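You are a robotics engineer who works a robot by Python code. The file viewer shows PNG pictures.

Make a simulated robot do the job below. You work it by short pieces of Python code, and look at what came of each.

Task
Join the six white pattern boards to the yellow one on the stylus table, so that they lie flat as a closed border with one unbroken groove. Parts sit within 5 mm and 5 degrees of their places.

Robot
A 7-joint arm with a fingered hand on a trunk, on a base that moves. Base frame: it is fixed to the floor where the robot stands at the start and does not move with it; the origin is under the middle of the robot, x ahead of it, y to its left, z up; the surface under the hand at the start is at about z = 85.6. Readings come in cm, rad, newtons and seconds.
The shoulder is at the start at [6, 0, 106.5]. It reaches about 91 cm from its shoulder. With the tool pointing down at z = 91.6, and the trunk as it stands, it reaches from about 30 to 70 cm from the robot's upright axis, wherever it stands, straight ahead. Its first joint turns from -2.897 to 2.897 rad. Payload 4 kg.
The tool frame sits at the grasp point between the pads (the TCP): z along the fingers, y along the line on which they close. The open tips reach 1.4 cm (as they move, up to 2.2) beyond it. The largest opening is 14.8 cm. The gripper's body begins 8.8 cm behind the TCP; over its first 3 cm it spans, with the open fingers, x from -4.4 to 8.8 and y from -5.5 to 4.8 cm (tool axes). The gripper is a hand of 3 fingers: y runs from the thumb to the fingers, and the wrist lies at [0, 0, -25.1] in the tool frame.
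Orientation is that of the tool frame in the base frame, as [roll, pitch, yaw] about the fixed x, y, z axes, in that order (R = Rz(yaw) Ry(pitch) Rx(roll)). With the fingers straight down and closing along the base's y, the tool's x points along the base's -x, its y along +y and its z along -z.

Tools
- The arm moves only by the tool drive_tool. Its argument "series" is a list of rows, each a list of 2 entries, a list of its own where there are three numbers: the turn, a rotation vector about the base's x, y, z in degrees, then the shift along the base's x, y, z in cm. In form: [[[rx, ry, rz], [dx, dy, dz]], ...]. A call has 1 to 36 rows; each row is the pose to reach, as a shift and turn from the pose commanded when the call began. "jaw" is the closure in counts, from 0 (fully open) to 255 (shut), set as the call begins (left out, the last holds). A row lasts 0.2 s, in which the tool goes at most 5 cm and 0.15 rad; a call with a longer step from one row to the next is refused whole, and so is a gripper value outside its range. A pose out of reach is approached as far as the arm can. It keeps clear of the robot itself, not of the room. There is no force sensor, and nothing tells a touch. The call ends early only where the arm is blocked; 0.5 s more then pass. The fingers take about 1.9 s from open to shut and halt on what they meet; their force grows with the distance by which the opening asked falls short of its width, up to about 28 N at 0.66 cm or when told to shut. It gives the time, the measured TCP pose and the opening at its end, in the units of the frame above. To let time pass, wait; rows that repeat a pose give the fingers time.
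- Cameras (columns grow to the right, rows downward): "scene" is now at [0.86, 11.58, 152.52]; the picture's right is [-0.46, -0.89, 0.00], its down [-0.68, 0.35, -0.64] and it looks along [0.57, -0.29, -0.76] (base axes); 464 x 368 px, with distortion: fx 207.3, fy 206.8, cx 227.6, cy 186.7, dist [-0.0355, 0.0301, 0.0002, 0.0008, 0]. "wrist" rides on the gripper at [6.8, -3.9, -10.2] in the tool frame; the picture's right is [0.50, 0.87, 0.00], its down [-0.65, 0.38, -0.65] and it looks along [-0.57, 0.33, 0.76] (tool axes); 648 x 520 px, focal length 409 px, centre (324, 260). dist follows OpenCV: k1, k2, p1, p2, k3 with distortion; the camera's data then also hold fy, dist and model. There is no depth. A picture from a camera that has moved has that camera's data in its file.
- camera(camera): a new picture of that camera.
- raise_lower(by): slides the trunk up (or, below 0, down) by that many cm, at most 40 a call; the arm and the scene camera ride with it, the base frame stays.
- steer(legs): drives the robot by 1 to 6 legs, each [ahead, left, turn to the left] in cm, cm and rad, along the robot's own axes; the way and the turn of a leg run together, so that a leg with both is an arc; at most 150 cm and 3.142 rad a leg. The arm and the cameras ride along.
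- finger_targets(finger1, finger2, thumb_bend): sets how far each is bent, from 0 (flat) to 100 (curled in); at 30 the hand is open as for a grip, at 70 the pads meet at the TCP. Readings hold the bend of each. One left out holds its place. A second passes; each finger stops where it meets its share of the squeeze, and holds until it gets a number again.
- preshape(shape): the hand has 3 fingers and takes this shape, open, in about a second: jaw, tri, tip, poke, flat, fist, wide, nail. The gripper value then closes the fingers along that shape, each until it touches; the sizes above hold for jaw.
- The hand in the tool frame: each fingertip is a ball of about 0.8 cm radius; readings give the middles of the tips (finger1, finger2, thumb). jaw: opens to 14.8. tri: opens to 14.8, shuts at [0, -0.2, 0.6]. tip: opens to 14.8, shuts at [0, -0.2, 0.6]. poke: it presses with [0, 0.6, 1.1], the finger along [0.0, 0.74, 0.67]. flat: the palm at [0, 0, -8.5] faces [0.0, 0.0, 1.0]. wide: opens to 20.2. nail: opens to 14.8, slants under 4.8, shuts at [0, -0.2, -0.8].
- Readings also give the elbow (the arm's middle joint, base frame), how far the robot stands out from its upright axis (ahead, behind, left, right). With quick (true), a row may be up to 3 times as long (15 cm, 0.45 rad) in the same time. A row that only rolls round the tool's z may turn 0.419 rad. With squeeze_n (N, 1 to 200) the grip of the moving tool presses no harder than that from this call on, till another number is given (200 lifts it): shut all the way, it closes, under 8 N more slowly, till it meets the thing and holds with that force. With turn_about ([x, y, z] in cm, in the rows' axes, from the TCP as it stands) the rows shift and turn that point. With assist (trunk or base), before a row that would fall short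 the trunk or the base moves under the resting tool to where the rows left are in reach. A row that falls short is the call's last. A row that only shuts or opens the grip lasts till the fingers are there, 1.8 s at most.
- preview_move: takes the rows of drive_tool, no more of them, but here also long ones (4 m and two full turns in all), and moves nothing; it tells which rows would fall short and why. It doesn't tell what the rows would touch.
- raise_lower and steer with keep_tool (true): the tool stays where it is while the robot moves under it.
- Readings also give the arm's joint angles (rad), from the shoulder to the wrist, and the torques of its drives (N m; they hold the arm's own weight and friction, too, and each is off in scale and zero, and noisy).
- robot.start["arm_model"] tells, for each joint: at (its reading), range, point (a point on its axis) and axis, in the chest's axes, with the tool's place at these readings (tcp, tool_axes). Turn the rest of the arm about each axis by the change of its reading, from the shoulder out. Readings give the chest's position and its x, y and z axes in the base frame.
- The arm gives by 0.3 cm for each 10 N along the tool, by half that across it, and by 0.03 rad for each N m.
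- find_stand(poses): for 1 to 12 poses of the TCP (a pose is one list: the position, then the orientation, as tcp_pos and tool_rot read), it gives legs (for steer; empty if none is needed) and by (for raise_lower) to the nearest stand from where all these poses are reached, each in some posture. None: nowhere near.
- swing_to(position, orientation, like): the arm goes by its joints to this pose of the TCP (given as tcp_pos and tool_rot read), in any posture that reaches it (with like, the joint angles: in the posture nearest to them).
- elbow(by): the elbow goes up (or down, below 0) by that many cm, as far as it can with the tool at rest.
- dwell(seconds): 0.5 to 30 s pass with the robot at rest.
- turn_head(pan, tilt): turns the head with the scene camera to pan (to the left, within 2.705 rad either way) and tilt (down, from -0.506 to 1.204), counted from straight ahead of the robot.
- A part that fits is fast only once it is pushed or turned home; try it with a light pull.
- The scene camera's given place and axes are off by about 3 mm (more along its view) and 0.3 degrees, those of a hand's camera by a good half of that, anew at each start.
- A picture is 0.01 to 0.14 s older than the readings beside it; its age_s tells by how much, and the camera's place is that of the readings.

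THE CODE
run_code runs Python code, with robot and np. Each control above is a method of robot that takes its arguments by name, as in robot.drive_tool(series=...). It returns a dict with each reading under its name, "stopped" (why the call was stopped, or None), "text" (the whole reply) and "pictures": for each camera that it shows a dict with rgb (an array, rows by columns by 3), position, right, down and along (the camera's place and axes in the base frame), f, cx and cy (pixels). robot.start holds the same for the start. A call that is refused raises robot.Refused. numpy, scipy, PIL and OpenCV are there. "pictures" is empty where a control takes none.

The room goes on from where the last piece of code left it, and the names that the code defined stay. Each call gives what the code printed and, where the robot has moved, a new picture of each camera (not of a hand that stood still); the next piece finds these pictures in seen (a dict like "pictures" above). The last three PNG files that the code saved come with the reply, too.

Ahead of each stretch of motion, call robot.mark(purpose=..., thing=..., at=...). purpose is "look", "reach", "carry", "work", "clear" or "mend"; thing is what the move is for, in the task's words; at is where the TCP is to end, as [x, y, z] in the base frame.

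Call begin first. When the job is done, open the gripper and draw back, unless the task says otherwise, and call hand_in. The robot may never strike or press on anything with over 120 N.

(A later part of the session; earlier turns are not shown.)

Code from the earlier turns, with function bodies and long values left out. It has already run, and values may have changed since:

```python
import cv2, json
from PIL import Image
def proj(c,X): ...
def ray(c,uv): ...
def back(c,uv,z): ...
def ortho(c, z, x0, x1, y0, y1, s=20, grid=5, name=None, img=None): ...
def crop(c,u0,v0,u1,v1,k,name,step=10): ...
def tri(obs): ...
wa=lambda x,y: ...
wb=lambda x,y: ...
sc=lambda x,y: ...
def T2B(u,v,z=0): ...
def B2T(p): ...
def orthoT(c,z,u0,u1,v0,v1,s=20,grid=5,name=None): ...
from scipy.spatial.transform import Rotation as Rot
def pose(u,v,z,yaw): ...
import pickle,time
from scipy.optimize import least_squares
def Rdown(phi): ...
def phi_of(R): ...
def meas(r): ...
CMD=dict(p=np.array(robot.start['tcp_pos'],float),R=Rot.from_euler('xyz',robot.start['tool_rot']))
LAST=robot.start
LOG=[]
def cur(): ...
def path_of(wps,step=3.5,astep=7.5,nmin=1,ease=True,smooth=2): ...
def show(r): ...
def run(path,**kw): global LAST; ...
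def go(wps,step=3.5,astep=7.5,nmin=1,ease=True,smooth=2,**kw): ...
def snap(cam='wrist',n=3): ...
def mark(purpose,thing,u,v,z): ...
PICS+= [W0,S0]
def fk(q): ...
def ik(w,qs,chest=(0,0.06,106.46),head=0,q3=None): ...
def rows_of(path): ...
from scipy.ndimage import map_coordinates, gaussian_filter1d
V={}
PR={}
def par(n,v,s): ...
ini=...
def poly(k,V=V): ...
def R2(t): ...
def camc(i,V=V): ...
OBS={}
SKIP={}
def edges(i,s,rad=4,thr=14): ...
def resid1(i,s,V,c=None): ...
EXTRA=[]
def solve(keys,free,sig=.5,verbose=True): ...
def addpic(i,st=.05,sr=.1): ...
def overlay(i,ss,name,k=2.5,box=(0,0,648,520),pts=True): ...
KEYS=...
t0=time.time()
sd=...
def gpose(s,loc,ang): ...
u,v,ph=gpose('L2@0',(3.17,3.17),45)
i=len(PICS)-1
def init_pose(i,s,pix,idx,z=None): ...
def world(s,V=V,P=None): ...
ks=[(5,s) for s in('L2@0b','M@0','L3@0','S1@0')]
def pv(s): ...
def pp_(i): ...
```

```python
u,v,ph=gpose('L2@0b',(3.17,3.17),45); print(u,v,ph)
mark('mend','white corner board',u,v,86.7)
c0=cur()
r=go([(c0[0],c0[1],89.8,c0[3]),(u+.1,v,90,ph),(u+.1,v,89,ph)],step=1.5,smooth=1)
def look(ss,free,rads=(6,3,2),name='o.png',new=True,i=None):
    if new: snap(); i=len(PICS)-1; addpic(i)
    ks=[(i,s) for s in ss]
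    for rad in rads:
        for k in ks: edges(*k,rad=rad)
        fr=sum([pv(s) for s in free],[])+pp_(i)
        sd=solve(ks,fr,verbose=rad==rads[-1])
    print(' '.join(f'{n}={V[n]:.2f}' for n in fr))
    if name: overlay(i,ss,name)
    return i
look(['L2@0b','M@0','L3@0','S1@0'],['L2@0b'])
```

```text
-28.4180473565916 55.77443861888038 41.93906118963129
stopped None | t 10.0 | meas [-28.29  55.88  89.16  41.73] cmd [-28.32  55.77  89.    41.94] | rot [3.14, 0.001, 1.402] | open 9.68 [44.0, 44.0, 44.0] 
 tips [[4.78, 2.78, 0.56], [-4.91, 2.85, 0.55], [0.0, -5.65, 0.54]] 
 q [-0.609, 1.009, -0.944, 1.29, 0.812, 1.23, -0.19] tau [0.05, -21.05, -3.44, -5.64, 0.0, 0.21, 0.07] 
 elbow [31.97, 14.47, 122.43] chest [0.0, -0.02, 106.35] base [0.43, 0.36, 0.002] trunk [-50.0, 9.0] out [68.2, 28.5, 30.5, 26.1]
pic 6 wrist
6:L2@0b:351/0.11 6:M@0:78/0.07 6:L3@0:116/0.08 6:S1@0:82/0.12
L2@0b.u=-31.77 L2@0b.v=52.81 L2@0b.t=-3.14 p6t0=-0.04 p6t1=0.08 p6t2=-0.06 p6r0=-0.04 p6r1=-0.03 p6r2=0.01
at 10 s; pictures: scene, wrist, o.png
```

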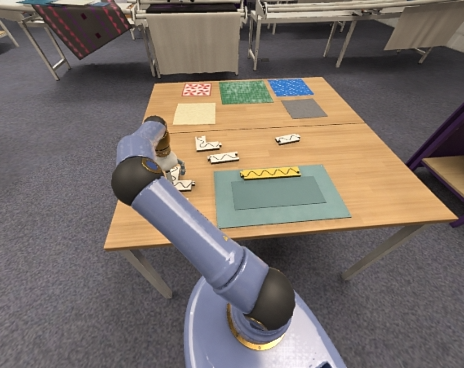

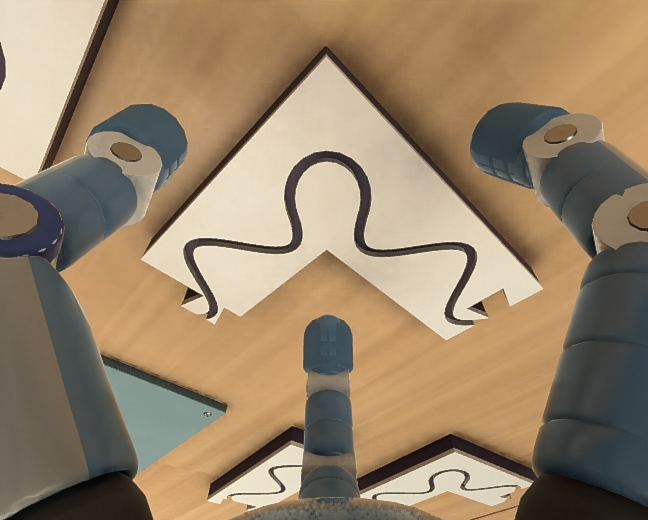

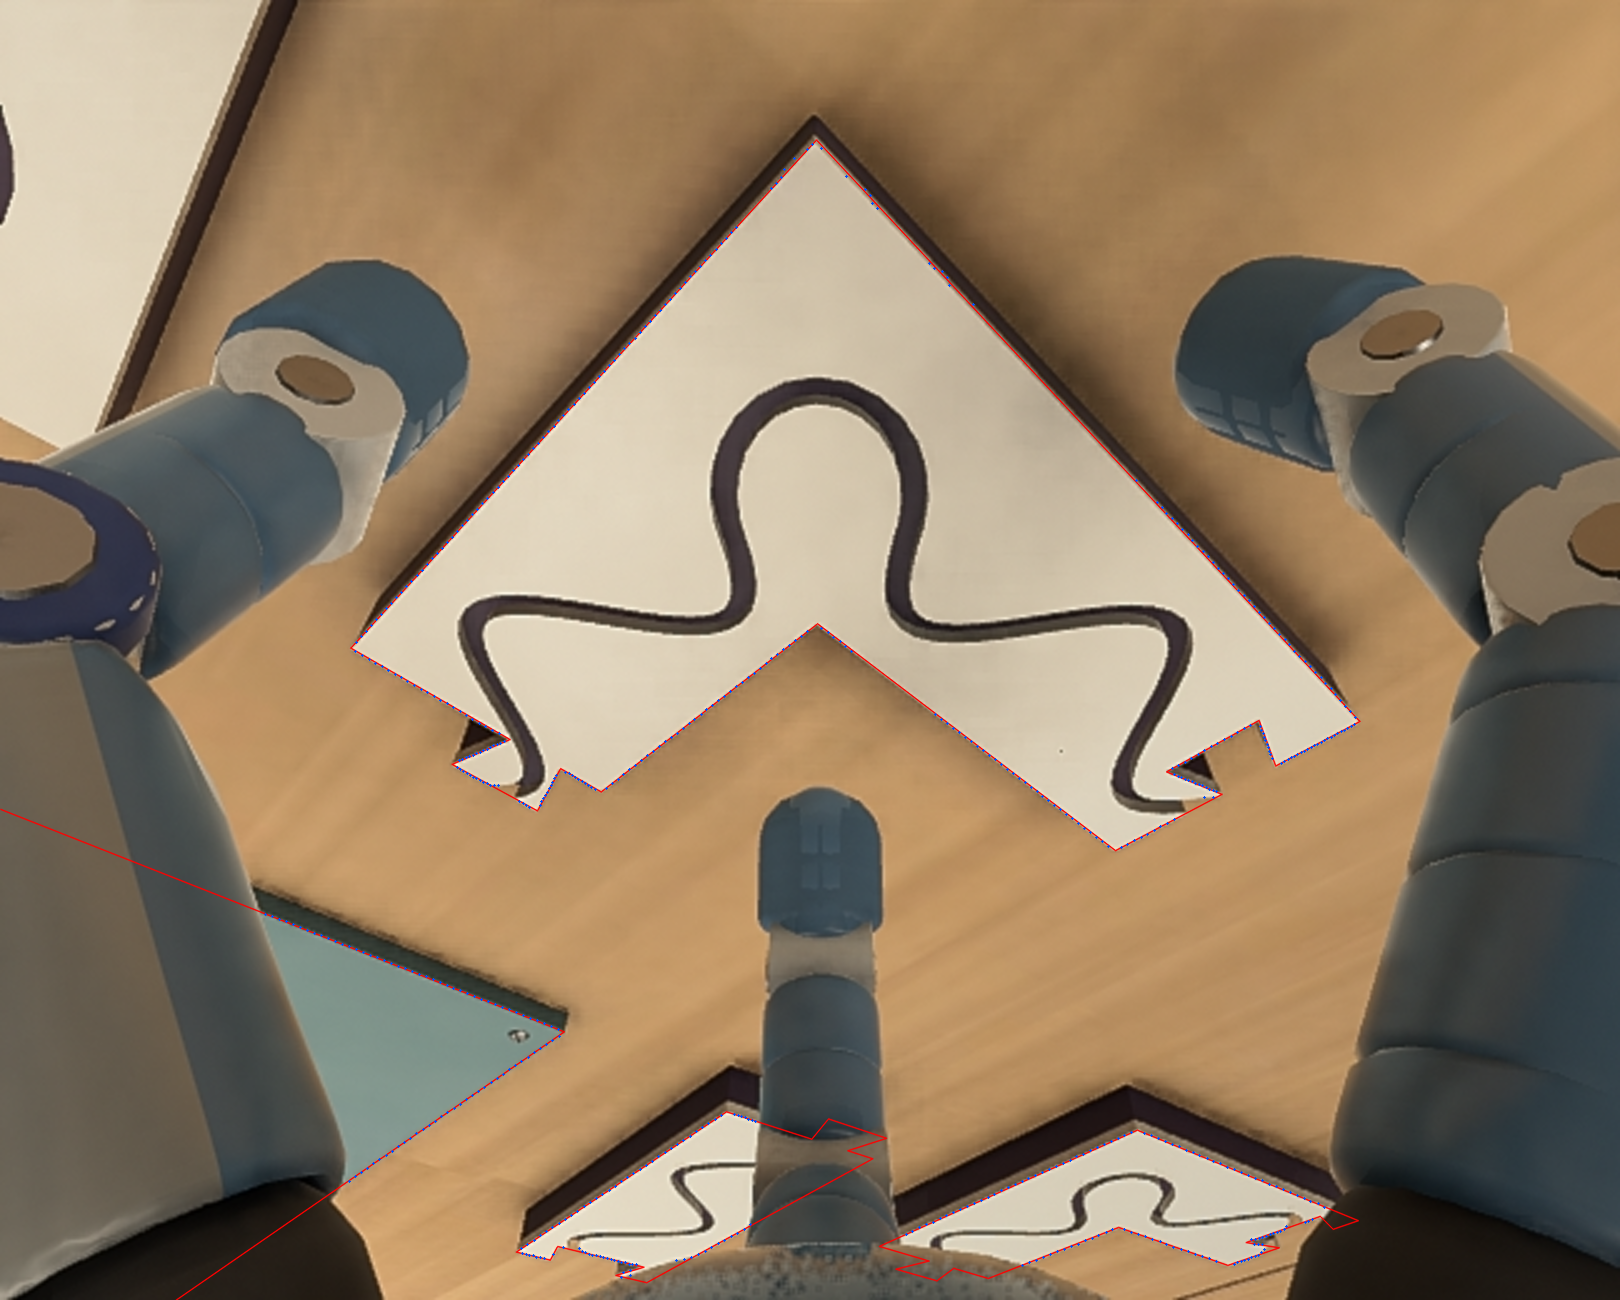

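```python
u,v,ph=gpose('L2@0b',(3.17,3.17),45)
mark('reach','white corner board',u,v,86.7)
r=go([(u+.05,v-.05,86.65,ph+.1)],step=1,nmin=3)
if meas(r)[2]<87.0:
    r=run([cur()],jaw=255,squeeze_n=15)
for n in 'uvt': par('L2@0c.'+n,V['L2@0b.'+n],1 if n!='t' else 5)
par('L2@0c.z',V['zW'],.5);par('L2@0c.ax',0,3);par('L2@0c.ay',0,3)
look(['L2@0c','M@0','L3@0','S1@0'],['L2@0c'],rads=(10,5,2))
```

```text
stopped None | t 11.4 | meas [-28.41  55.74  86.64  41.73] cmd [-28.38  55.75  86.65  41.96] | rot [3.14, 0.001, 1.402] | open 9.68 [44.0, 44.0, 44.0] 
 tips [[4.78, 2.78, 0.56], [-4.91, 2.85, 0.55], [0.0, -5.65, 0.54]] 
 q [-0.614, 1.049, -0.937, 1.312, 0.848, 1.189, -0.209] tau [-0.39, -22.42, -3.54, -4.81, 0.05, 0.04, -0.03] 
 elbow [32.49, 14.77, 121.54] chest [-0.04, 0.07, 106.5] base [0.43, 0.36, 0.002] trunk [-50.0, 9.0] out [68.1, 28.5, 30.5, 26.1]
stopped None | t 13.6 | meas [-28.42  55.73  86.61  41.73] cmd [-28.38  55.75  86.65  41.96] | rot [3.14, 0.001, 1.402] | open 5.94 [54.0, 54.0, 54.0] 
 tips [[3.13, 1.77, 0.63], [-3.29, 1.94, 0.63], [0.02, -3.73, 0.65]] 
 q [-0.614, 1.049, -0.937, 1.312, 0.848, 1.189, -0.209] tau [0.04, -22.01, -3.75, -5.73, -0.01, 0.17, 0.03] 
 elbow [32.49, 14.77, 121.54] chest [-0.03, 0.06, 106.49] base [0.43, 0.36, 0.002] trunk [-50.0, 9.0] out [67.7, 28.5, 30.5, 26.1]
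pic 7 wrist
7:L2@0c:272/0.09 7:M@0:56/0.05 7:L3@0:34/0.09 7:S1@0:22/0.06
L2@0c.u=-31.69 L2@0c.v=52.84 L2@0c.t=-3.07 L2@0c.z=86.35 L2@0c.ax=-0.42 L2@0c.ay=-0.20 p7t0=0.01 p7t1=-0.05 p7t2=-0.06 p7r0=0.02 p7r1=0.04 p7r2=-0.02
at 14 s; pictures: scene, wrist, o.png
```

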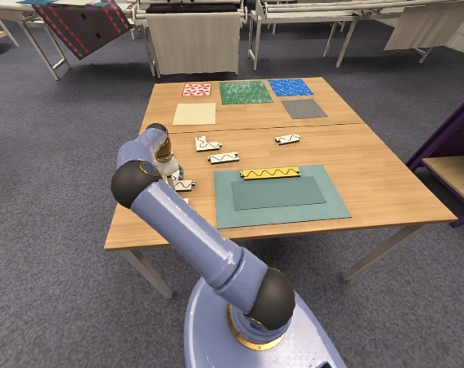

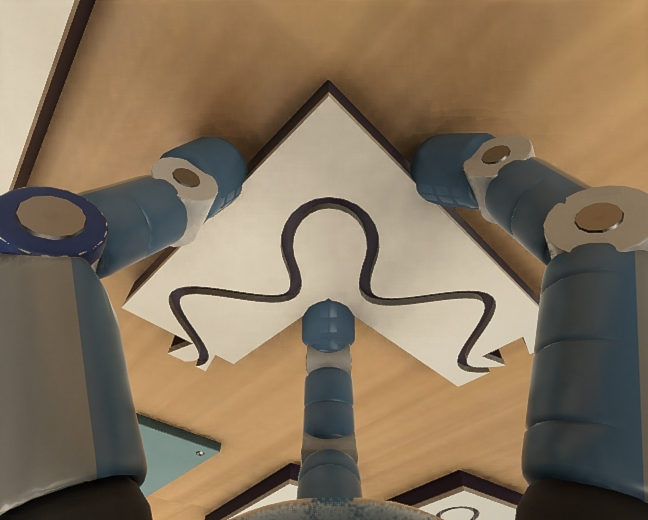

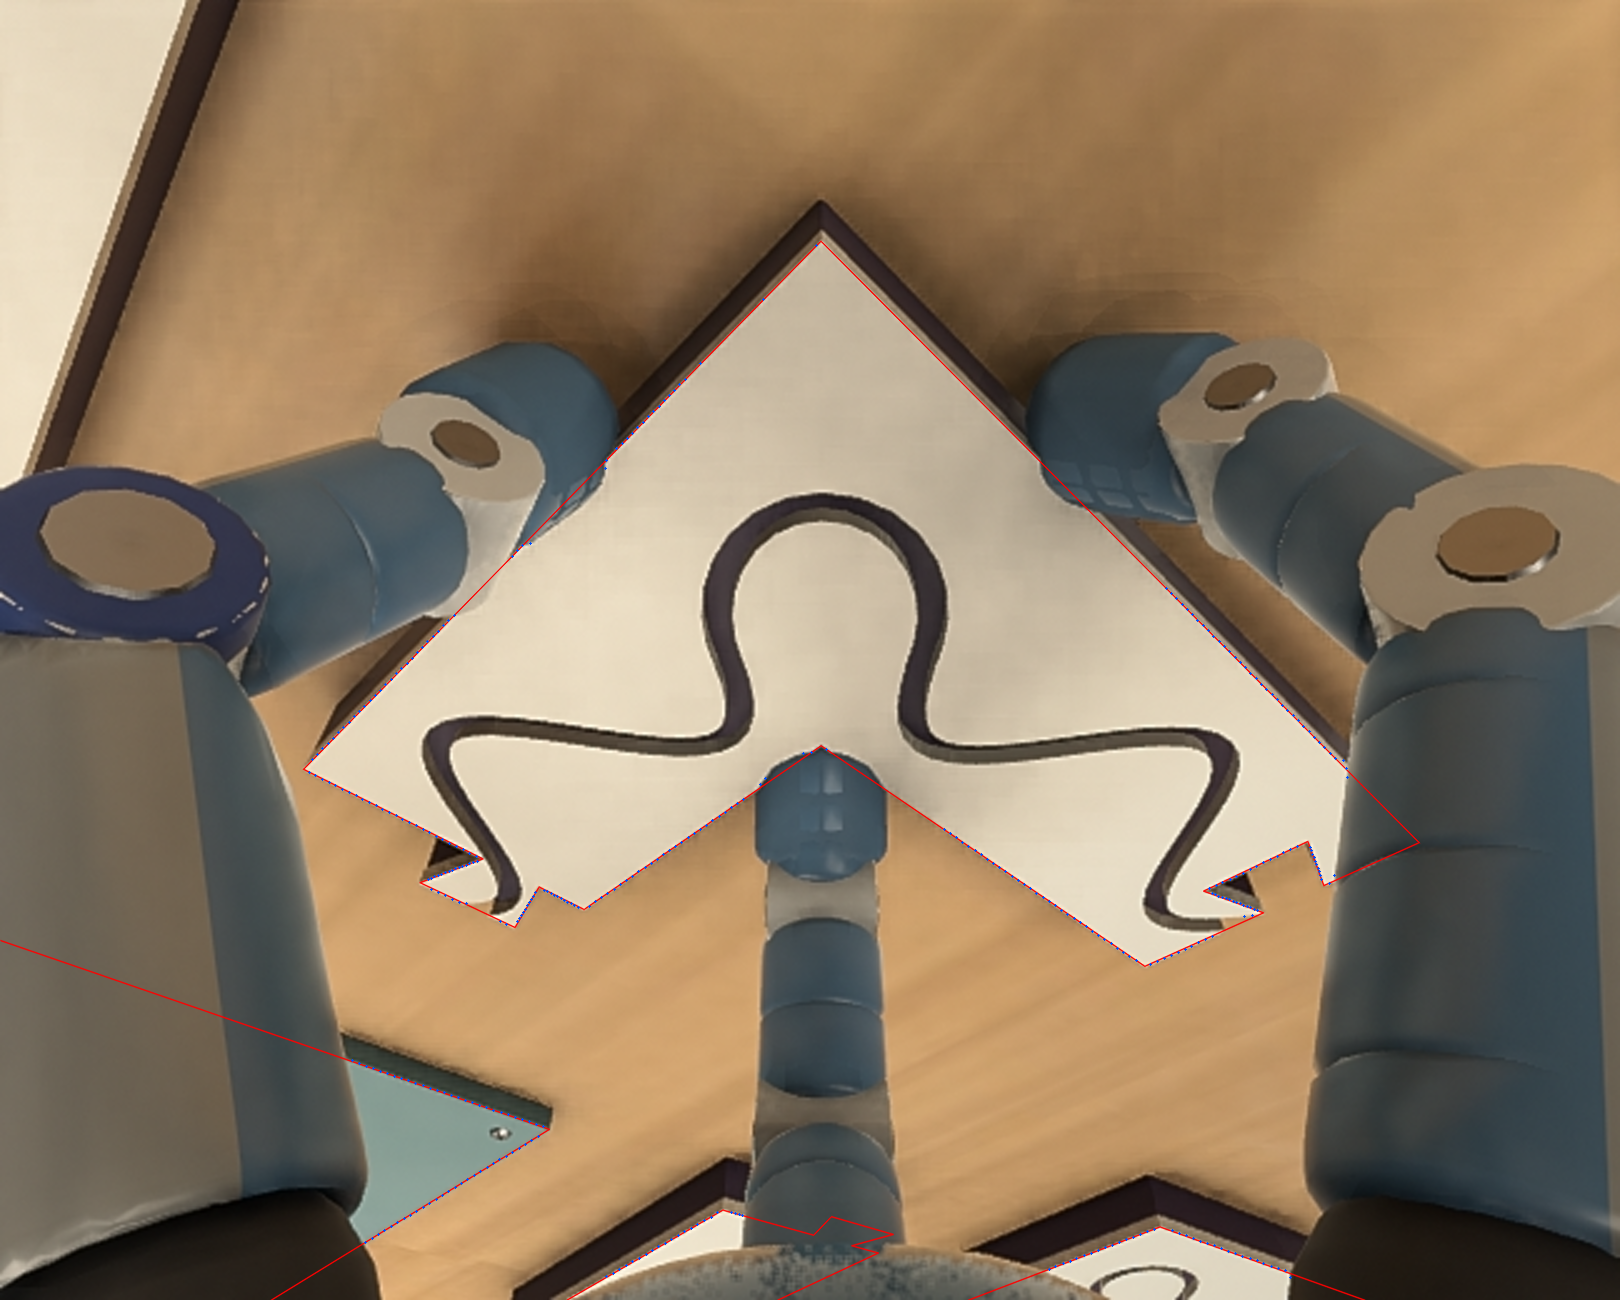

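```python
import inspect
src='''
def edges(i,s,rad=4,thr=12):
    c=camc(i); k=s.split('@')[0]; X=world(s); U=proj(c,X); im=c['rgb'].astype(float)
    ch=im[...,0] if k=='Y' else (im[...,1]-im[...,0]*.8 if k=='M' else (-im[...,1] if k=='I' else im[...,2]))
    out=[]; n=len(X); ts=np.arange(-rad-3,rad+3.01,.25); occ=OCC.get(i,{}).get(s)
    for e in range(n):
        if e in SKIP.get((i,s),()): continue
        A,B=U[e],U[(e+1)%n]
        if A[0]==-1e4 or B[0]==-1e4: continue
        L=np.linalg.norm(B-A)
        if L<6: continue
        t=(B-A)/L; nrm=np.array([t[1],-t[0]])
        dX=X[(e+1)%n]-X[e]; o=np.cross(dX,[0,0,1]); o/=np.linalg.norm(o); m=(X[e]+X[(e+1)%n])/2
        if (proj(c,m+.1*o)-proj(c,m))@nrm<0: nrm=-nrm
        for a in np.arange(2.5,min(L-2.4,3000),1.5 if L<40 else 3):
            p=A+a*t
            if not(8<p[0]<640 and 8<p[1]<512): continue
            if occ is not None and occ[int(p[1]),int(p[0])]: continue
            S=p+ts[:,None]*nrm
            pr=np.mean([map_coordinates(ch,[S[:,1]+o_*t[1],S[:,0]+o_*t[0]],order=1,mode='nearest') for o_ in(-.7,0,.7)],0)
            g=-gaussian_filter1d(pr,2.2,order=1)*4
            th=thr if k not in 'MI' else 4
            js=[j for j in range(12,len(ts)-12) if g[j]>th and g[j]>=g[j-1] and g[j]>g[j+1]]
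            for j in js:
                q=S[j]-2*nrm; col=im[int(round(np.clip(q[1],0,519))),int(round(np.clip(q[0],0,647)))]
                if k=='Y': ok=col[0]>170 and col[2]<.6*col[0] and col[1]>.76*col[0]
                elif k in 'MI': ok=col[1]>col[0]+5 and col[1]>95 and col[1]>col[2]
                else: ok=col[2]>140 and col[0]>165 and col[2]>.72*col[0]
                if ok:
                    dj=.5*(g[j-1]-g[j+1])/(g[j-1]-2*g[j]+g[j+1]); out.append((e,*(p+(ts[j]+dj*.25)*nrm),*nrm)); break
    OBS[(i,s)]=np.array(out).reshape(-1,5)
'''
OCC={}; exec(src)
look(['L2@0c','M@0','L3@0','S1@0'],['L2@0c'],rads=(3,2),new=False,i=7,name=None)
mark('carry','white corner board',35.18,57.25,87.3)
c0=cur()
r=go([(c0[0],c0[1],89.5,c0[3]),(c0[0]+4,c0[1]-.3,93.5,c0[3]-10),(3,53,94.5,-47),(31,56.7,93,-125),(35.18,57.25,90.3,-135.3)],step=3,astep=7.5)
```

```text
7:L2@0c:360/0.09 7:M@0:56/0.05 7:L3@0:34/0.09 7:S1@0:23/0.05
L2@0c.u=-31.69 L2@0c.v=52.85 L2@0c.t=-3.10 L2@0c.z=86.34 L2@0c.ax=-0.37 L2@0c.ay=-0.19 p7t0=0.01 p7t1=-0.05 p7t2=-0.06 p7r0=0.02 p7r1=0.04 p7r2=-0.01
stopped None | t 19.8 | meas [  35.35   57.41   90.18 -135.14] cmd [  35.18   57.25   90.3  -135.3 ] | rot [3.141, -0.004, -1.685] | open 5.92 [54.0, 54.0, 54.0] 
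 tips [[3.25, 1.91, 0.61], [-3.29, 1.94, 0.63], [0.07, -3.6, 0.49]] 
 q [0.674, 1.316, -1.25, 0.693, 1.162, 1.569, 1.934] tau [0.3, -25.75, -3.26, -3.6, 0.09, -0.02, 0.09] 
 elbow [29.63, -23.03, 113.7] chest [0.03, -0.09, 106.35] base [0.43, 0.36, 0.002] trunk [-50.0, 9.0] out [48.2, 28.5, 30.5, 63.6]
at 20 s; pictures: scene, wrist
```

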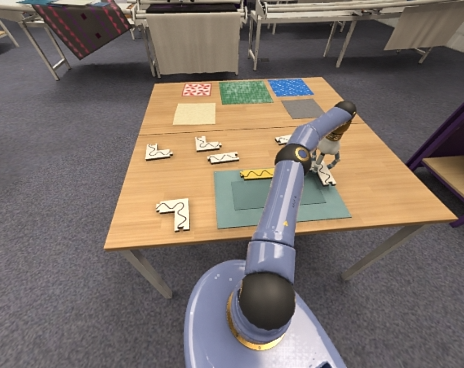

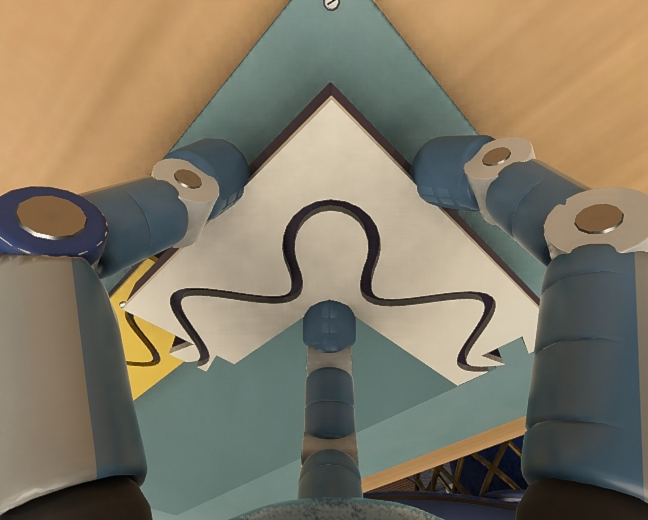

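```python
def Amat(c): return np.stack([c['right'],c['down'],c['along']],1)
def carry_state(s_old,i_old,s_new,i_new):
    a=camc(i_old);b=camc(i_new); X=(world(s_old)-a['position'])@Amat(a)@Amat(b).T+b['position']
    Pm=poly(s_old.split('@')[0]); Q=B2T(X)
    p=Pm-Pm.mean(0); q=Q-Q.mean(0); t=np.degrees(np.arctan2((p[:,0]*q[:,1]-p[:,1]*q[:,0]).sum(),(p*q).sum())); o=Q.mean(0)-R2(t)@Pm.mean(0)
    z=np.linalg.lstsq(np.c_[np.ones(len(Pm)),Pm-[3,3]],X[:,2],rcond=None)[0]
    for n,x,s in zip(['u','v','t','z','ax','ay'],[o[0],o[1],t,z[0],*np.degrees(z[1:])],[1,1,5,.5,3,3]): par(s_new+'.'+n,x,s)
FING=np.zeros((520,648),np.uint8)
for pl in ([(0,183),(80,186),(150,172),(150,150),(200,133),(235,137),(253,165),(245,195),(190,250),(110,280),(128,325),(152,470),(156,520),(0,520)],
           [(648,183),(585,184),(538,158),(535,132),(430,129),(407,160),(415,200),(480,225),(545,268),(535,320),(517,470),(513,520),(648,520)],
           [(298,315),(312,297),(346,297),(360,315),(366,495),(430,510),(430,520),(228,520),(228,510),(294,495)]): cv2.fillPoly(FING,[np.array(pl,np.int32)],1)
def occmask(i,held,fing=FING):
    m=np.zeros((520,648),np.uint8); c=camc(i); X=world(held); U=proj(c,X); D=proj(c,X-[0,0,1.5])
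    cv2.fillPoly(m,[U.round().astype(np.int32)],1); cv2.fillPoly(m,[D.round().astype(np.int32)],1)
    for e in range(len(U)): f=(e+1)%len(U); cv2.fillPoly(m,[np.array([U[e],U[f],D[f],D[e]]).round().astype(np.int32)],1)
    return cv2.dilate(m,np.ones((7,7),np.uint8))|fing
HELD={}
def lookheld(k,stat,rads=(6,3,2),name='o.png',fing=None,free=(),new=True):
    fing=FING if fing is None else fing
    if new:
        snap(); i=len(PICS)-1; addpic(i,.1,.15); s=f'{k}@h{i}'; carry_state(*HELD[k],s,i); HELD[k]=(s,i)
    s,i=HELD[k]
    ks=[(i,x) for x in [s]+list(stat)]; fr=pv(s)+pp_(i)+sum([pv(x) for x in free],[])
    for rad in rads:
        m=occmask(i,s,fing); OCC[i]={x:m for x in stat}; OCC[i][s]=fing
        for kk in ks: edges(*kk,rad=rad)
        sd=solve(ks,fr,verbose=rad==rads[-1])
    print(' '.join(f'{n}={V[n]:.2f}({sd[n]:.2f})' for n in fr))
    if name: overlay(i,[s]+list(stat),name)
    return s,i
HELD['L2']=('L2@0c',7)
lookheld('L2',['Y@0','M@0','I@0'])
```

```text
pic 8 wrist
8:L2@h8:310/0.10 8:Y@0:26/0.10 8:M@0:165/0.08 8:I@0:76/0.06
L2@h8.u=38.26(0.01) L2@h8.v=60.42(0.01) L2@h8.t=-180.22(0.04) L2@h8.z=89.88(0.02) L2@h8.ax=-0.55(0.07) L2@h8.ay=-1.19(0.07) p8t0=-0.09(0.01) p8t1=-0.00(0.01) p8t2=0.10(0.02) p8r0=0.01(0.03) p8r1=-0.20(0.04) p8r2=-0.05(0.03)
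at 20 s; pictures: o.png
```

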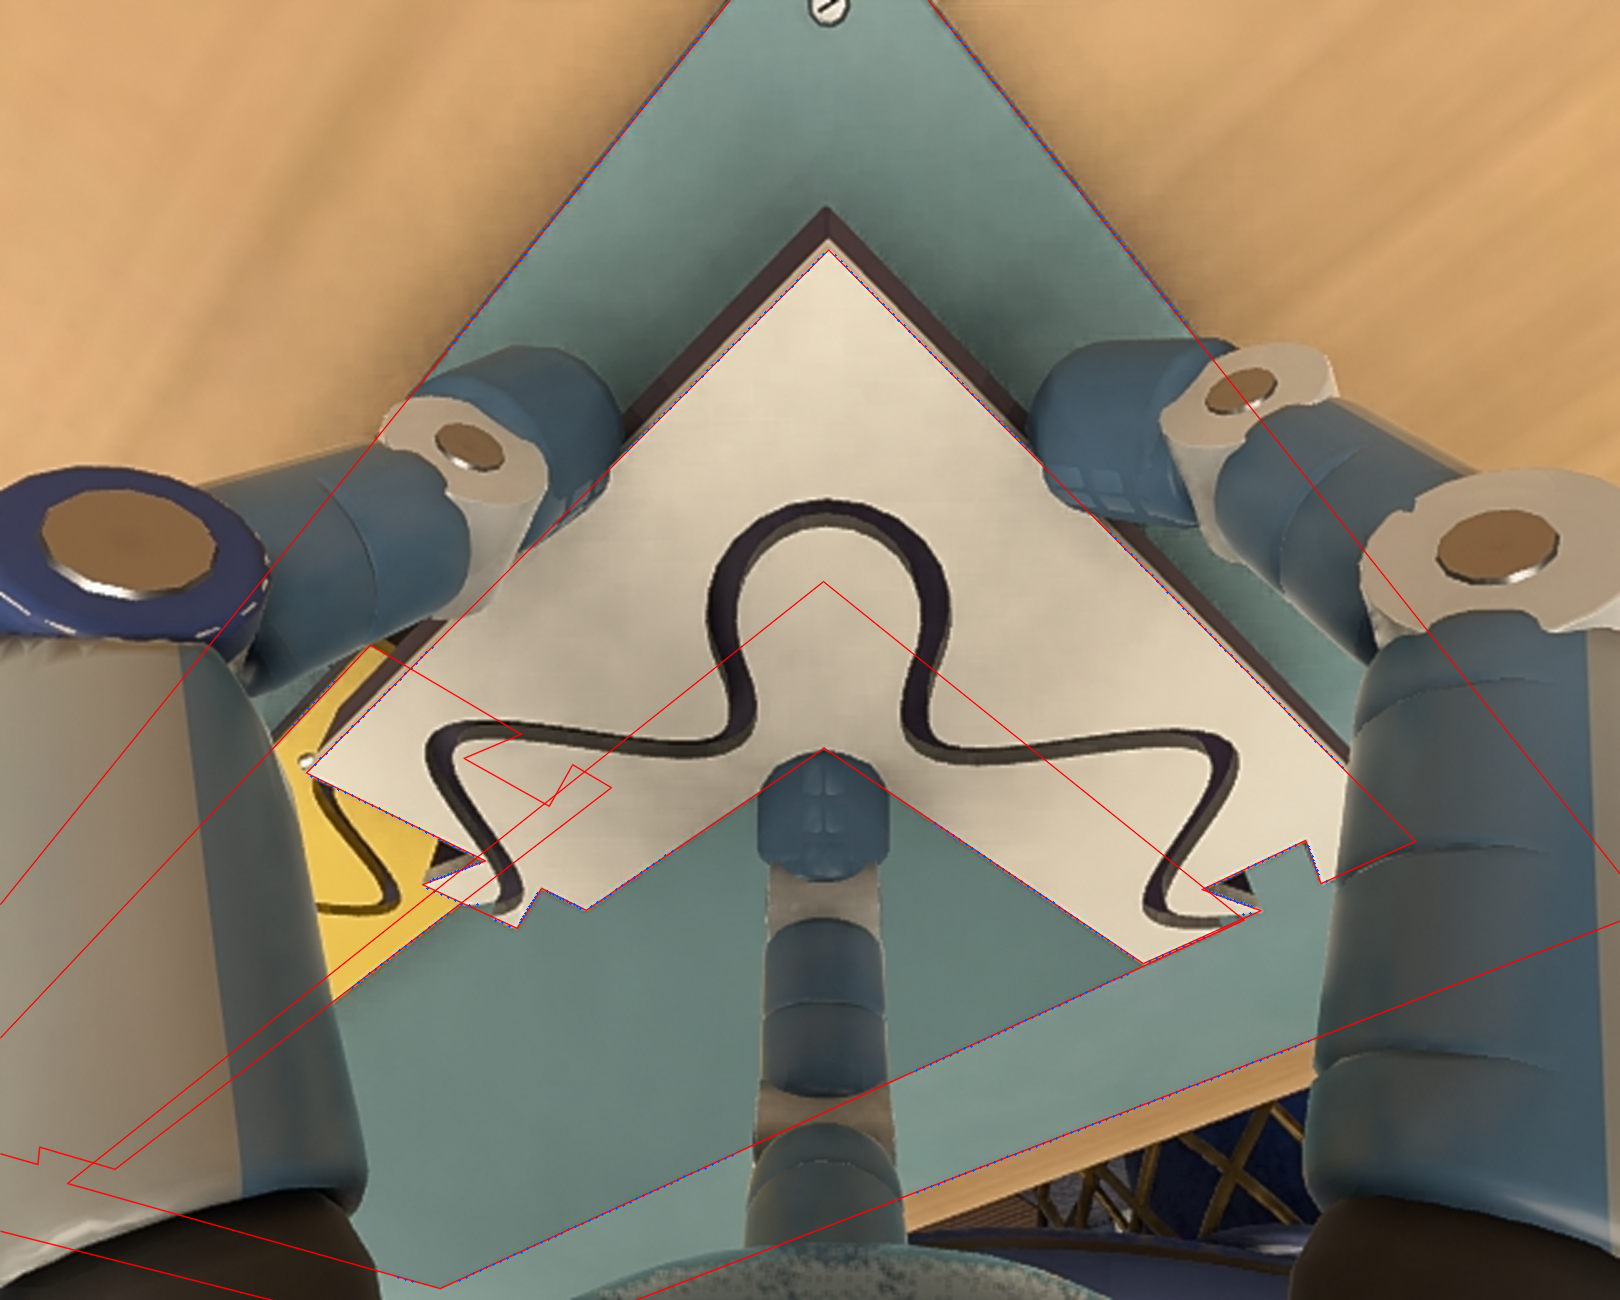

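```python
def centre(s,W):
    k=s.split('@')[0]; return R2(W[s+'.t'])@np.array([W[k+'.a']/2,W[k+'.b']/2])+[W[s+'.u'],W[s+'.v']]
def ymid(W): return R2(W['Y@0.t'])@np.array([W['Y.a']/2,0])+[W['Y@0.u'],W['Y@0.v']]
EXTRA[:]=[lambda W:(W['M@0.t']-W['I@0.t'])/.005,lambda W:(W['M@0.t']+180-W['Y@0.t'])/.005,
 lambda W:(centre('M@0',W)-centre('I@0',W))[0]/.005,lambda W:(centre('M@0',W)-centre('I@0',W))[1]/.005,
 lambda W:(R2(-W['M@0.t'])@(ymid(W)-centre('M@0',W)))[0]/.005]
def solve(keys,free,sig=.5,verbose=True,nit=8):
    keys=[k for k in keys if len(OBS[k])]; free=list(dict.fromkeys(free))
    def dep(n,k):
        i,s=k
        if n[0]=='p': return n.startswith(f'p{i}t') or n.startswith(f'p{i}r')
        if '@' in n: return n.startswith(s+'.')
        if '.' in n: return n.split('.')[0]==s.split('@')[0]
        return True
    off=np.r_[0,np.cumsum([len(OBS[k]) for k in keys])]; m=np.array([PR[n][0] for n in free]); sg=np.array([PR[n][1] for n in free])
    for it in range(nit):
        cs={i:camc(i) for i in {k[0] for k in keys}}
        r=np.concatenate([resid1(i,s,V,cs[i]) for i,s in keys]); ex=np.array([g(V) for g in EXTRA])
        J=np.zeros((len(r),len(free))); Je=np.zeros((len(ex),len(free)))
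        for j,n in enumerate(free):
            W=dict(V); W[n]+=1e-4; camdep=n[0] in 'pc'; c2={}
            for a,k in enumerate(keys):
                if dep(n,k):
                    if camdep and k[0] not in c2: c2[k[0]]=camc(k[0],W)
                    J[off[a]:off[a+1],j]=(resid1(*k,W,c2[k[0]] if camdep else cs[k[0]])-r[off[a]:off[a+1]])/1e-4
            if len(ex): Je[:,j]=(np.array([g(W) for g in EXTRA])-ex)/1e-4
        cc=max(.35,2.5*np.median(abs(r))); w=1/(1+(r/cc)**2)/sig**2
        x=np.array([V[n] for n in free]); H=J.T@(J*w[:,None])+np.diag(1/sg**2)+Je.T@Je; g=J.T@(w*r)+(x-m)/sg**2+Je.T@ex
        dx=-np.linalg.solve(H,g); V.update(zip(free,map(float,x+dx)))
        if abs(dx).max()<5e-4: break
    if verbose: print(' '.join(f'{i}:{s_}:{len(OBS[(i,s_)])}/{np.median(abs(resid1(i,s_,V))):.2f}' for i,s_ in keys[-12:]))
    return dict(zip(free,np.sqrt(np.diag(np.linalg.inv(H)))))
def glob(pr=True):
    sd=solve(list(OBS),list(V),verbose=False)
    if pr: print(' '.join(f'{n}={V[n]:.2f}' + (f'({sd[n]:.2f})' if sd[n]>.025 else '') for n in sd if n[0]!='p' and ('@' not in n or n[0] in 'YMI')))
    return sd
for k in list(OBS): edges(*k,rad=2)
t0=time.time(); sd=glob(); print(time.time()-t0)
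print({n:round(V[n],3) for n in pv('L2@h8')})
for i in (0,2,4,5,6,7,8): print(i,[round(V[n],2) for n in pp_(i)])
crop(PICS[8],110,260,270,400,8,'a.png')
crop(PICS[7],420,290,550,400,9,'b.png')
```

```text
ct0=-0.15(0.07) cr0=-0.17(0.04) ct1=-0.16(0.12) cr1=-0.16(0.08) ct2=-0.08(0.14) cr2=0.16(0.09) zW=86.37(0.17) zY=86.97(0.17) zM=85.53(0.17) zI=85.76(0.17) w=5.20 d=1.32 nd=1.32 fl=0.79 bias=0.20 Y@0.u=27.16(0.05) Y@0.v=60.51(0.06) Y@0.t=179.73(0.11) Y.a=24.87(0.04) Y.b=0.00(0.50) Y.tc=2.00 Y.te=2.81(0.03) Y.nc=3.69 Y.ne=1.99(0.04) L3.a=11.37(0.03) L3.b=11.04(0.03) L3.tc=2.89(0.04) L3.te=1.97(0.07) L3.nc=2.00 L3.ne=2.95(0.05) L1.a=11.09 L1.b=13.75(0.04) L1.tc=2.59(0.06) L1.te=3.27(0.11) L1.nc=3.14(0.06) L1.ne=2.38(0.11) S1.a=13.22 S1.b=0.00(0.50) S1.tc=1.61 S1.te=2.09(0.04) S1.nc=2.59 S1.ne=3.43(0.03) S2.a=11.90(0.50) S2.b=0.00(0.50) S2.tc=3.10(0.30) S2.te=2.80(0.30) S2.nc=1.80(0.30) S2.ne=2.50(0.30) L4.a=11.37(0.03) L4.b=11.05(0.04) L4.tc=2.20 L4.te=1.79 L4.nc=3.19(0.05) L4.ne=2.78(0.09) L2.a=11.07 L2.b=13.77(0.03) L2.tc=3.70 L2.te=1.89 L2.nc=2.20 L2.ne=1.93 M@0.u=-10.82(0.07) M@0.v=33.67(0.06) M@0.t=-0.27(0.11) M.a=50.83(0.07) M.b=28.85(0.05) I@0.u=-3.68(0.06) I@0.v=40.72(0.05) I@0.t=-0.27(0.11) I.a=36.60(0.06) I.b=14.67(0.03)
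1.9374058246612549
{'L2@h8.u': 38.18, 'L2@h8.v': 60.416, 'L2@h8.t': -180.268, 'L2@h8.z': 89.814, 'L2@h8.ax': -0.418, 'L2@h8.ay': -0.836}
0 [0.03, -0.02, -0.05, 0.03, 0.0, -0.03]
2 [-0.01, 0.01, 0.02, 0.03, 0.01, -0.0]
4 [-0.04, -0.04, 0.08, 0.01, -0.03, 0.06]
5 [0.08, 0.04, -0.06, 0.06, 0.06, -0.02]
6 [-0.04, 0.07, 0.01, -0.04, -0.01, 0.0]
7 [0.0, -0.06, -0.01, -0.04, 0.05, -0.03]
8 [-0.05, -0.0, -0.0, 0.13, 0.08, -0.09]
at 20 s; pictures: a.png, b.png
```

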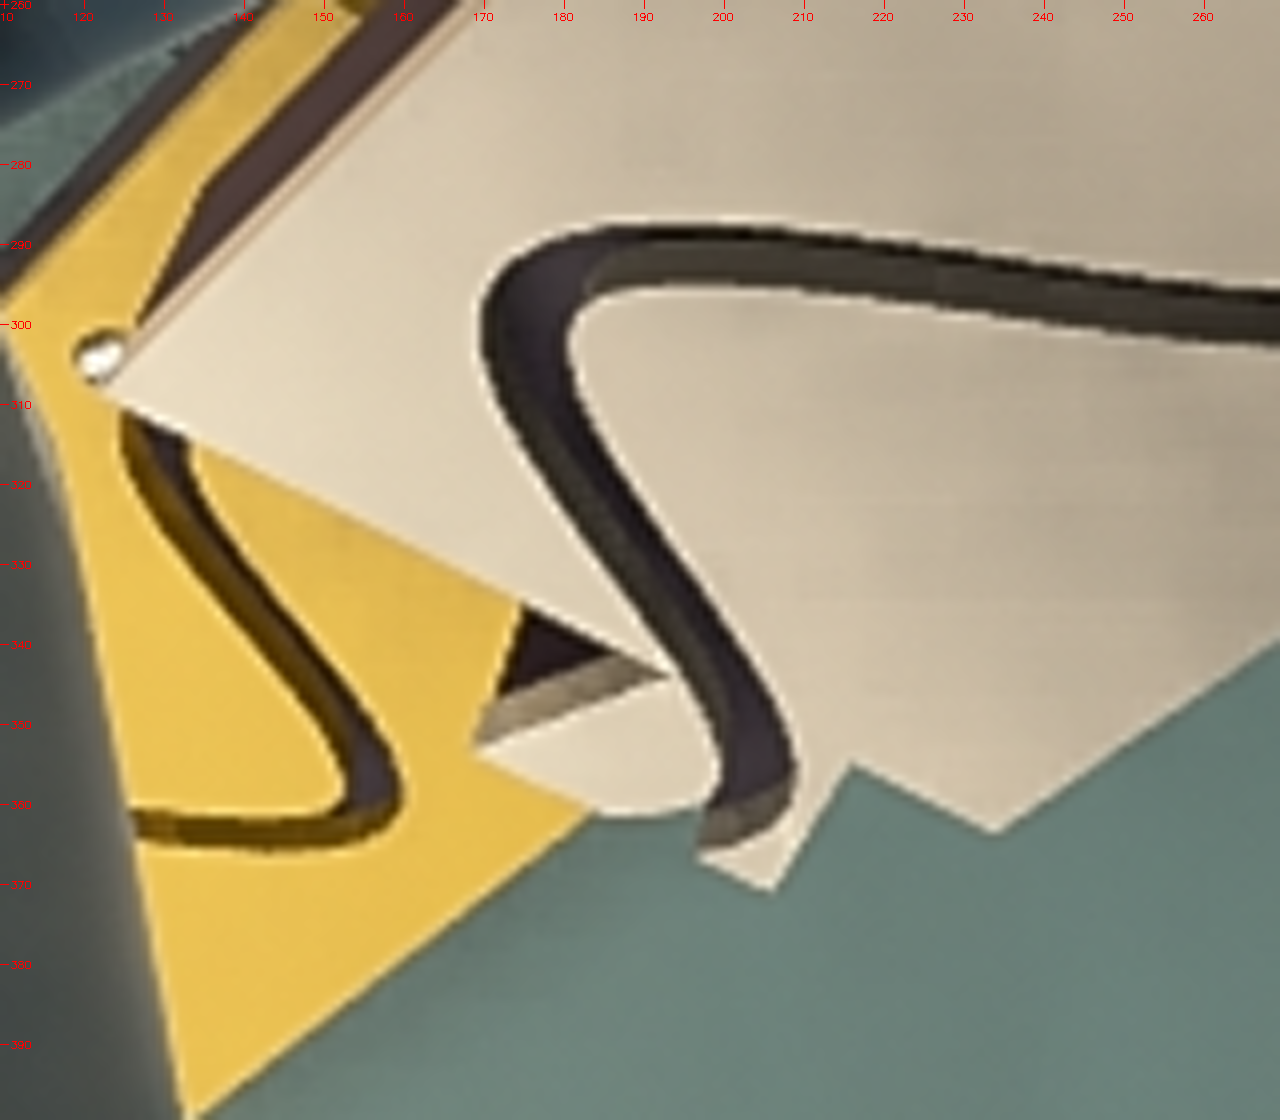

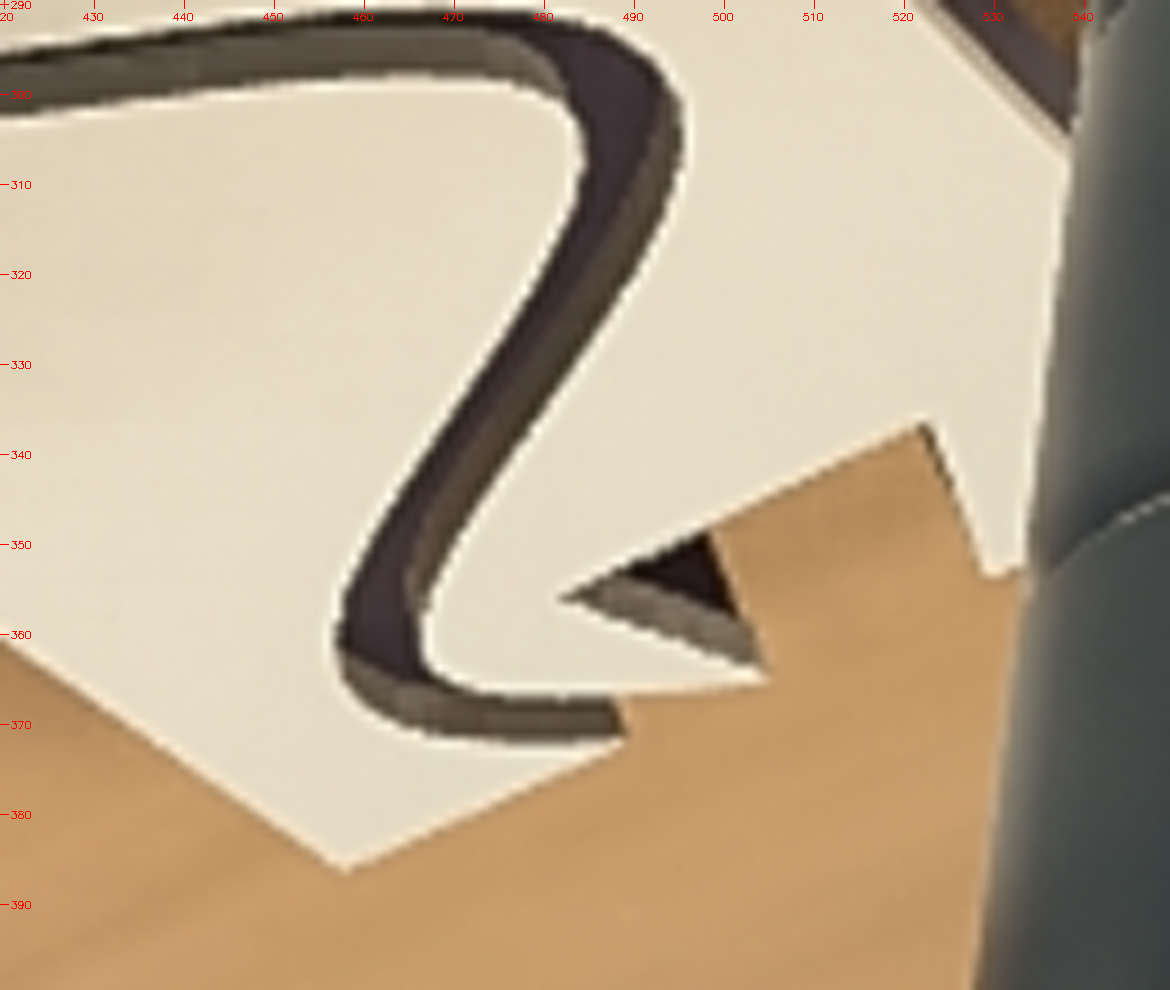

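```python
GAP=.06
def targets():
    T={}; o=np.array([V['Y@0.u'],V['Y@0.v']]); t=V['Y@0.t']
    c=centre('M@0',V); th=V['M@0.t']; hv=(R2(-th)@(ymid(V)-c))[1]; hu=V['Y.a']/2+GAP+(V['L2.a']+V['L3.b'])/2
    f=lambda x,y,a:(*(c+R2(th)@np.array([x,y])),th+a)
    T['L2']=f(hu,hv,180);T['L3']=f(-hu,hv,270);T['L1']=f(-hu,-hv,0);T['L4']=f(hu,-hv,90)
    T['S1']=f(-V['Y.a']/2,-hv,0); T['S2']=f(-V['Y.a']/2+V['S1.a']+GAP,-hv,0)
    return T
def board_frame(u,v,t,z,ax=0,ay=0):
    ex=T2B(*R2(t)[:,0]); ey=T2B(*R2(t)[:,1]); o=T2B(u,v)+3*ex+3*ey; o[2]=z
    ex[2]=np.radians(ax); ey[2]=np.radians(ay); n=np.cross(ex,ey)
    U,_,Vt=np.linalg.svd(np.stack([ex,ey,n],1)); return o,Rot.from_matrix(U@Vt)
def state(s): return [V[s+'.'+n] for n in('u','v','t','z','ax','ay')]
def run_pr(poses,**kw):
    global LAST
    rows=[[[float(x) for x in (R*CMD['R'].inv()).as_rotvec(degrees=True)],[float(x) for x in p-CMD['p']]] for p,R in poses]
    r=robot.drive_tool(series=rows,**kw); p,R=poses[-1]
    CMD.update(p=np.array(p),R=R,phi=CMD['phi']+(phi_of(R)-CMD['phi']+180)%360-180)
    LAST=r; LOG.append((cur(),{k:v for k,v in r.items() if k!='pictures'})); show(r)
    if r['stopped']: print(r['text'])
    return r
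def err(k,tg=None):
    s=HELD[k][0]; tg=tg or targets()[k]; st=state(s); P=poly(k)
    tab=np.array([V[k+'.a']+.6,V[k+'.tc']]); no=np.array([V[k+'.nc'],V[k+'.b']-.6]) if k[0]=='L' else np.array([.6,V[k+'.nc']])
    for n,p in(('tab',tab),('notch',no),('mid',np.array([3,3.]))):
        X=world(s,P=[p])[0]; print(f'  {n}: off',(B2T(X)-(R2(tg[2])@p+tg[:2])).round(3),'above seat',round(X[2]-V['zY'],2))
    print('  angle off',round((st[2]-tg[2]+180)%360-180,2),'tilt',np.round(st[4:],2))
def servo(k,h,n=3,tg=None,tilt=(0,0),fr=None,gain=1,**kw):
    # bring the held board over its target, its top h above the seated height
    tg=tg or targets()[k]; o0,R0=board_frame(*state(HELD[k][0])); o1,R1=board_frame(*tg,V['zY']+h,*tilt)
    rv=(R1*R0.inv()).as_rotvec()*gain; d=o1-o0; d[:2]*=gain; poses=[]
    for j in range(1,n+1):
        a=j/n; b=min(1,j/max(1,n-1)) if fr is None else min(1,j/fr); D=Rot.from_rotvec(rv*b)
        poses.append((o0+d*[b,b,a]+D.apply(CMD['p']-o0),D*CMD['R']))
    return run_pr(poses,**kw)
print(targets()); err('L2')
servo('L2',1.85,n=3)
lookheld('L2',['Y@0','M@0','I@0'],rads=(4,2)); err('L2')
```

```text
{'L2': (np.float64(38.268691589960795), np.float64(60.45276060352668), 179.72744547349023), 'L3': (np.float64(-8.832169846489187), np.float64(60.67681986111594), 269.7274454734902), 'L1': (np.float64(-8.95194585777605), np.float64(35.49797489067054), -0.2725545265097787), 'L4': (np.float64(38.148915578673936), np.float64(35.27391563308128), 89.72744547349022), 'S1': (np.float64(2.1634007009252), np.float64(35.44509907859754), -0.2725545265097787), 'S2': (np.float64(15.439307097334142), np.float64(35.38194546228806), -0.2725545265097787)}
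  tab: off [-0.088 -0.038] above seat 2.77
  notch: off [-0.088 -0.037] above seat 2.7
  mid: off [-0.088 -0.037] above seat 2.85
  angle off 0.0 tilt [-0.42 -0.84]
stopped None | t 20.8 | meas [  35.22   57.57   89.15 -135.26] cmd [  35.27   57.29   89.31 -135.31] | rot [3.135, 0.011, -1.687] | open 5.92 [54.0, 54.0, 54.0] 
 tips [[3.24, 1.97, 0.43], [-3.29, 1.94, 0.63], [0.07, -3.6, 0.49]] 
 q [0.689, 1.333, -1.239, 0.663, 1.161, 1.576, 1.946] tau [-0.39, -26.68, -3.2, -2.8, 0.01, -0.01, -0.03] 
 elbow [29.45, -23.52, 113.4] chest [0.04, -0.09, 106.35] base [0.43, 0.36, 0.002] trunk [-50.0, 9.0] out [48.2, 28.5, 30.5, 63.7]
pic 9 wrist
9:L2@h9:309/0.06 9:Y@0:30/0.06 9:M@0:165/0.08 9:I@0:87/0.05
L2@h9.u=38.16(0.01) L2@h9.v=60.41(0.01) L2@h9.t=179.74(0.04) L2@h9.z=88.98(0.02) L2@h9.ax=0.03(0.07) L2@h9.ay=-0.18(0.06) p9t0=0.01(0.01) p9t1=0.12(0.01) p9t2=-0.01(0.02) p9r0=0.06(0.03) p9r1=0.13(0.04) p9r2=0.01(0.04)
  tab: off [-0.106 -0.05 ] above seat 2.01
  notch: off [-0.104 -0.047] above seat 1.98
  mid: off [-0.106 -0.047] above seat 2.01
  angle off 0.02 tilt [ 0.03 -0.18]
at 21 s; pictures: scene, wrist, o.png
```

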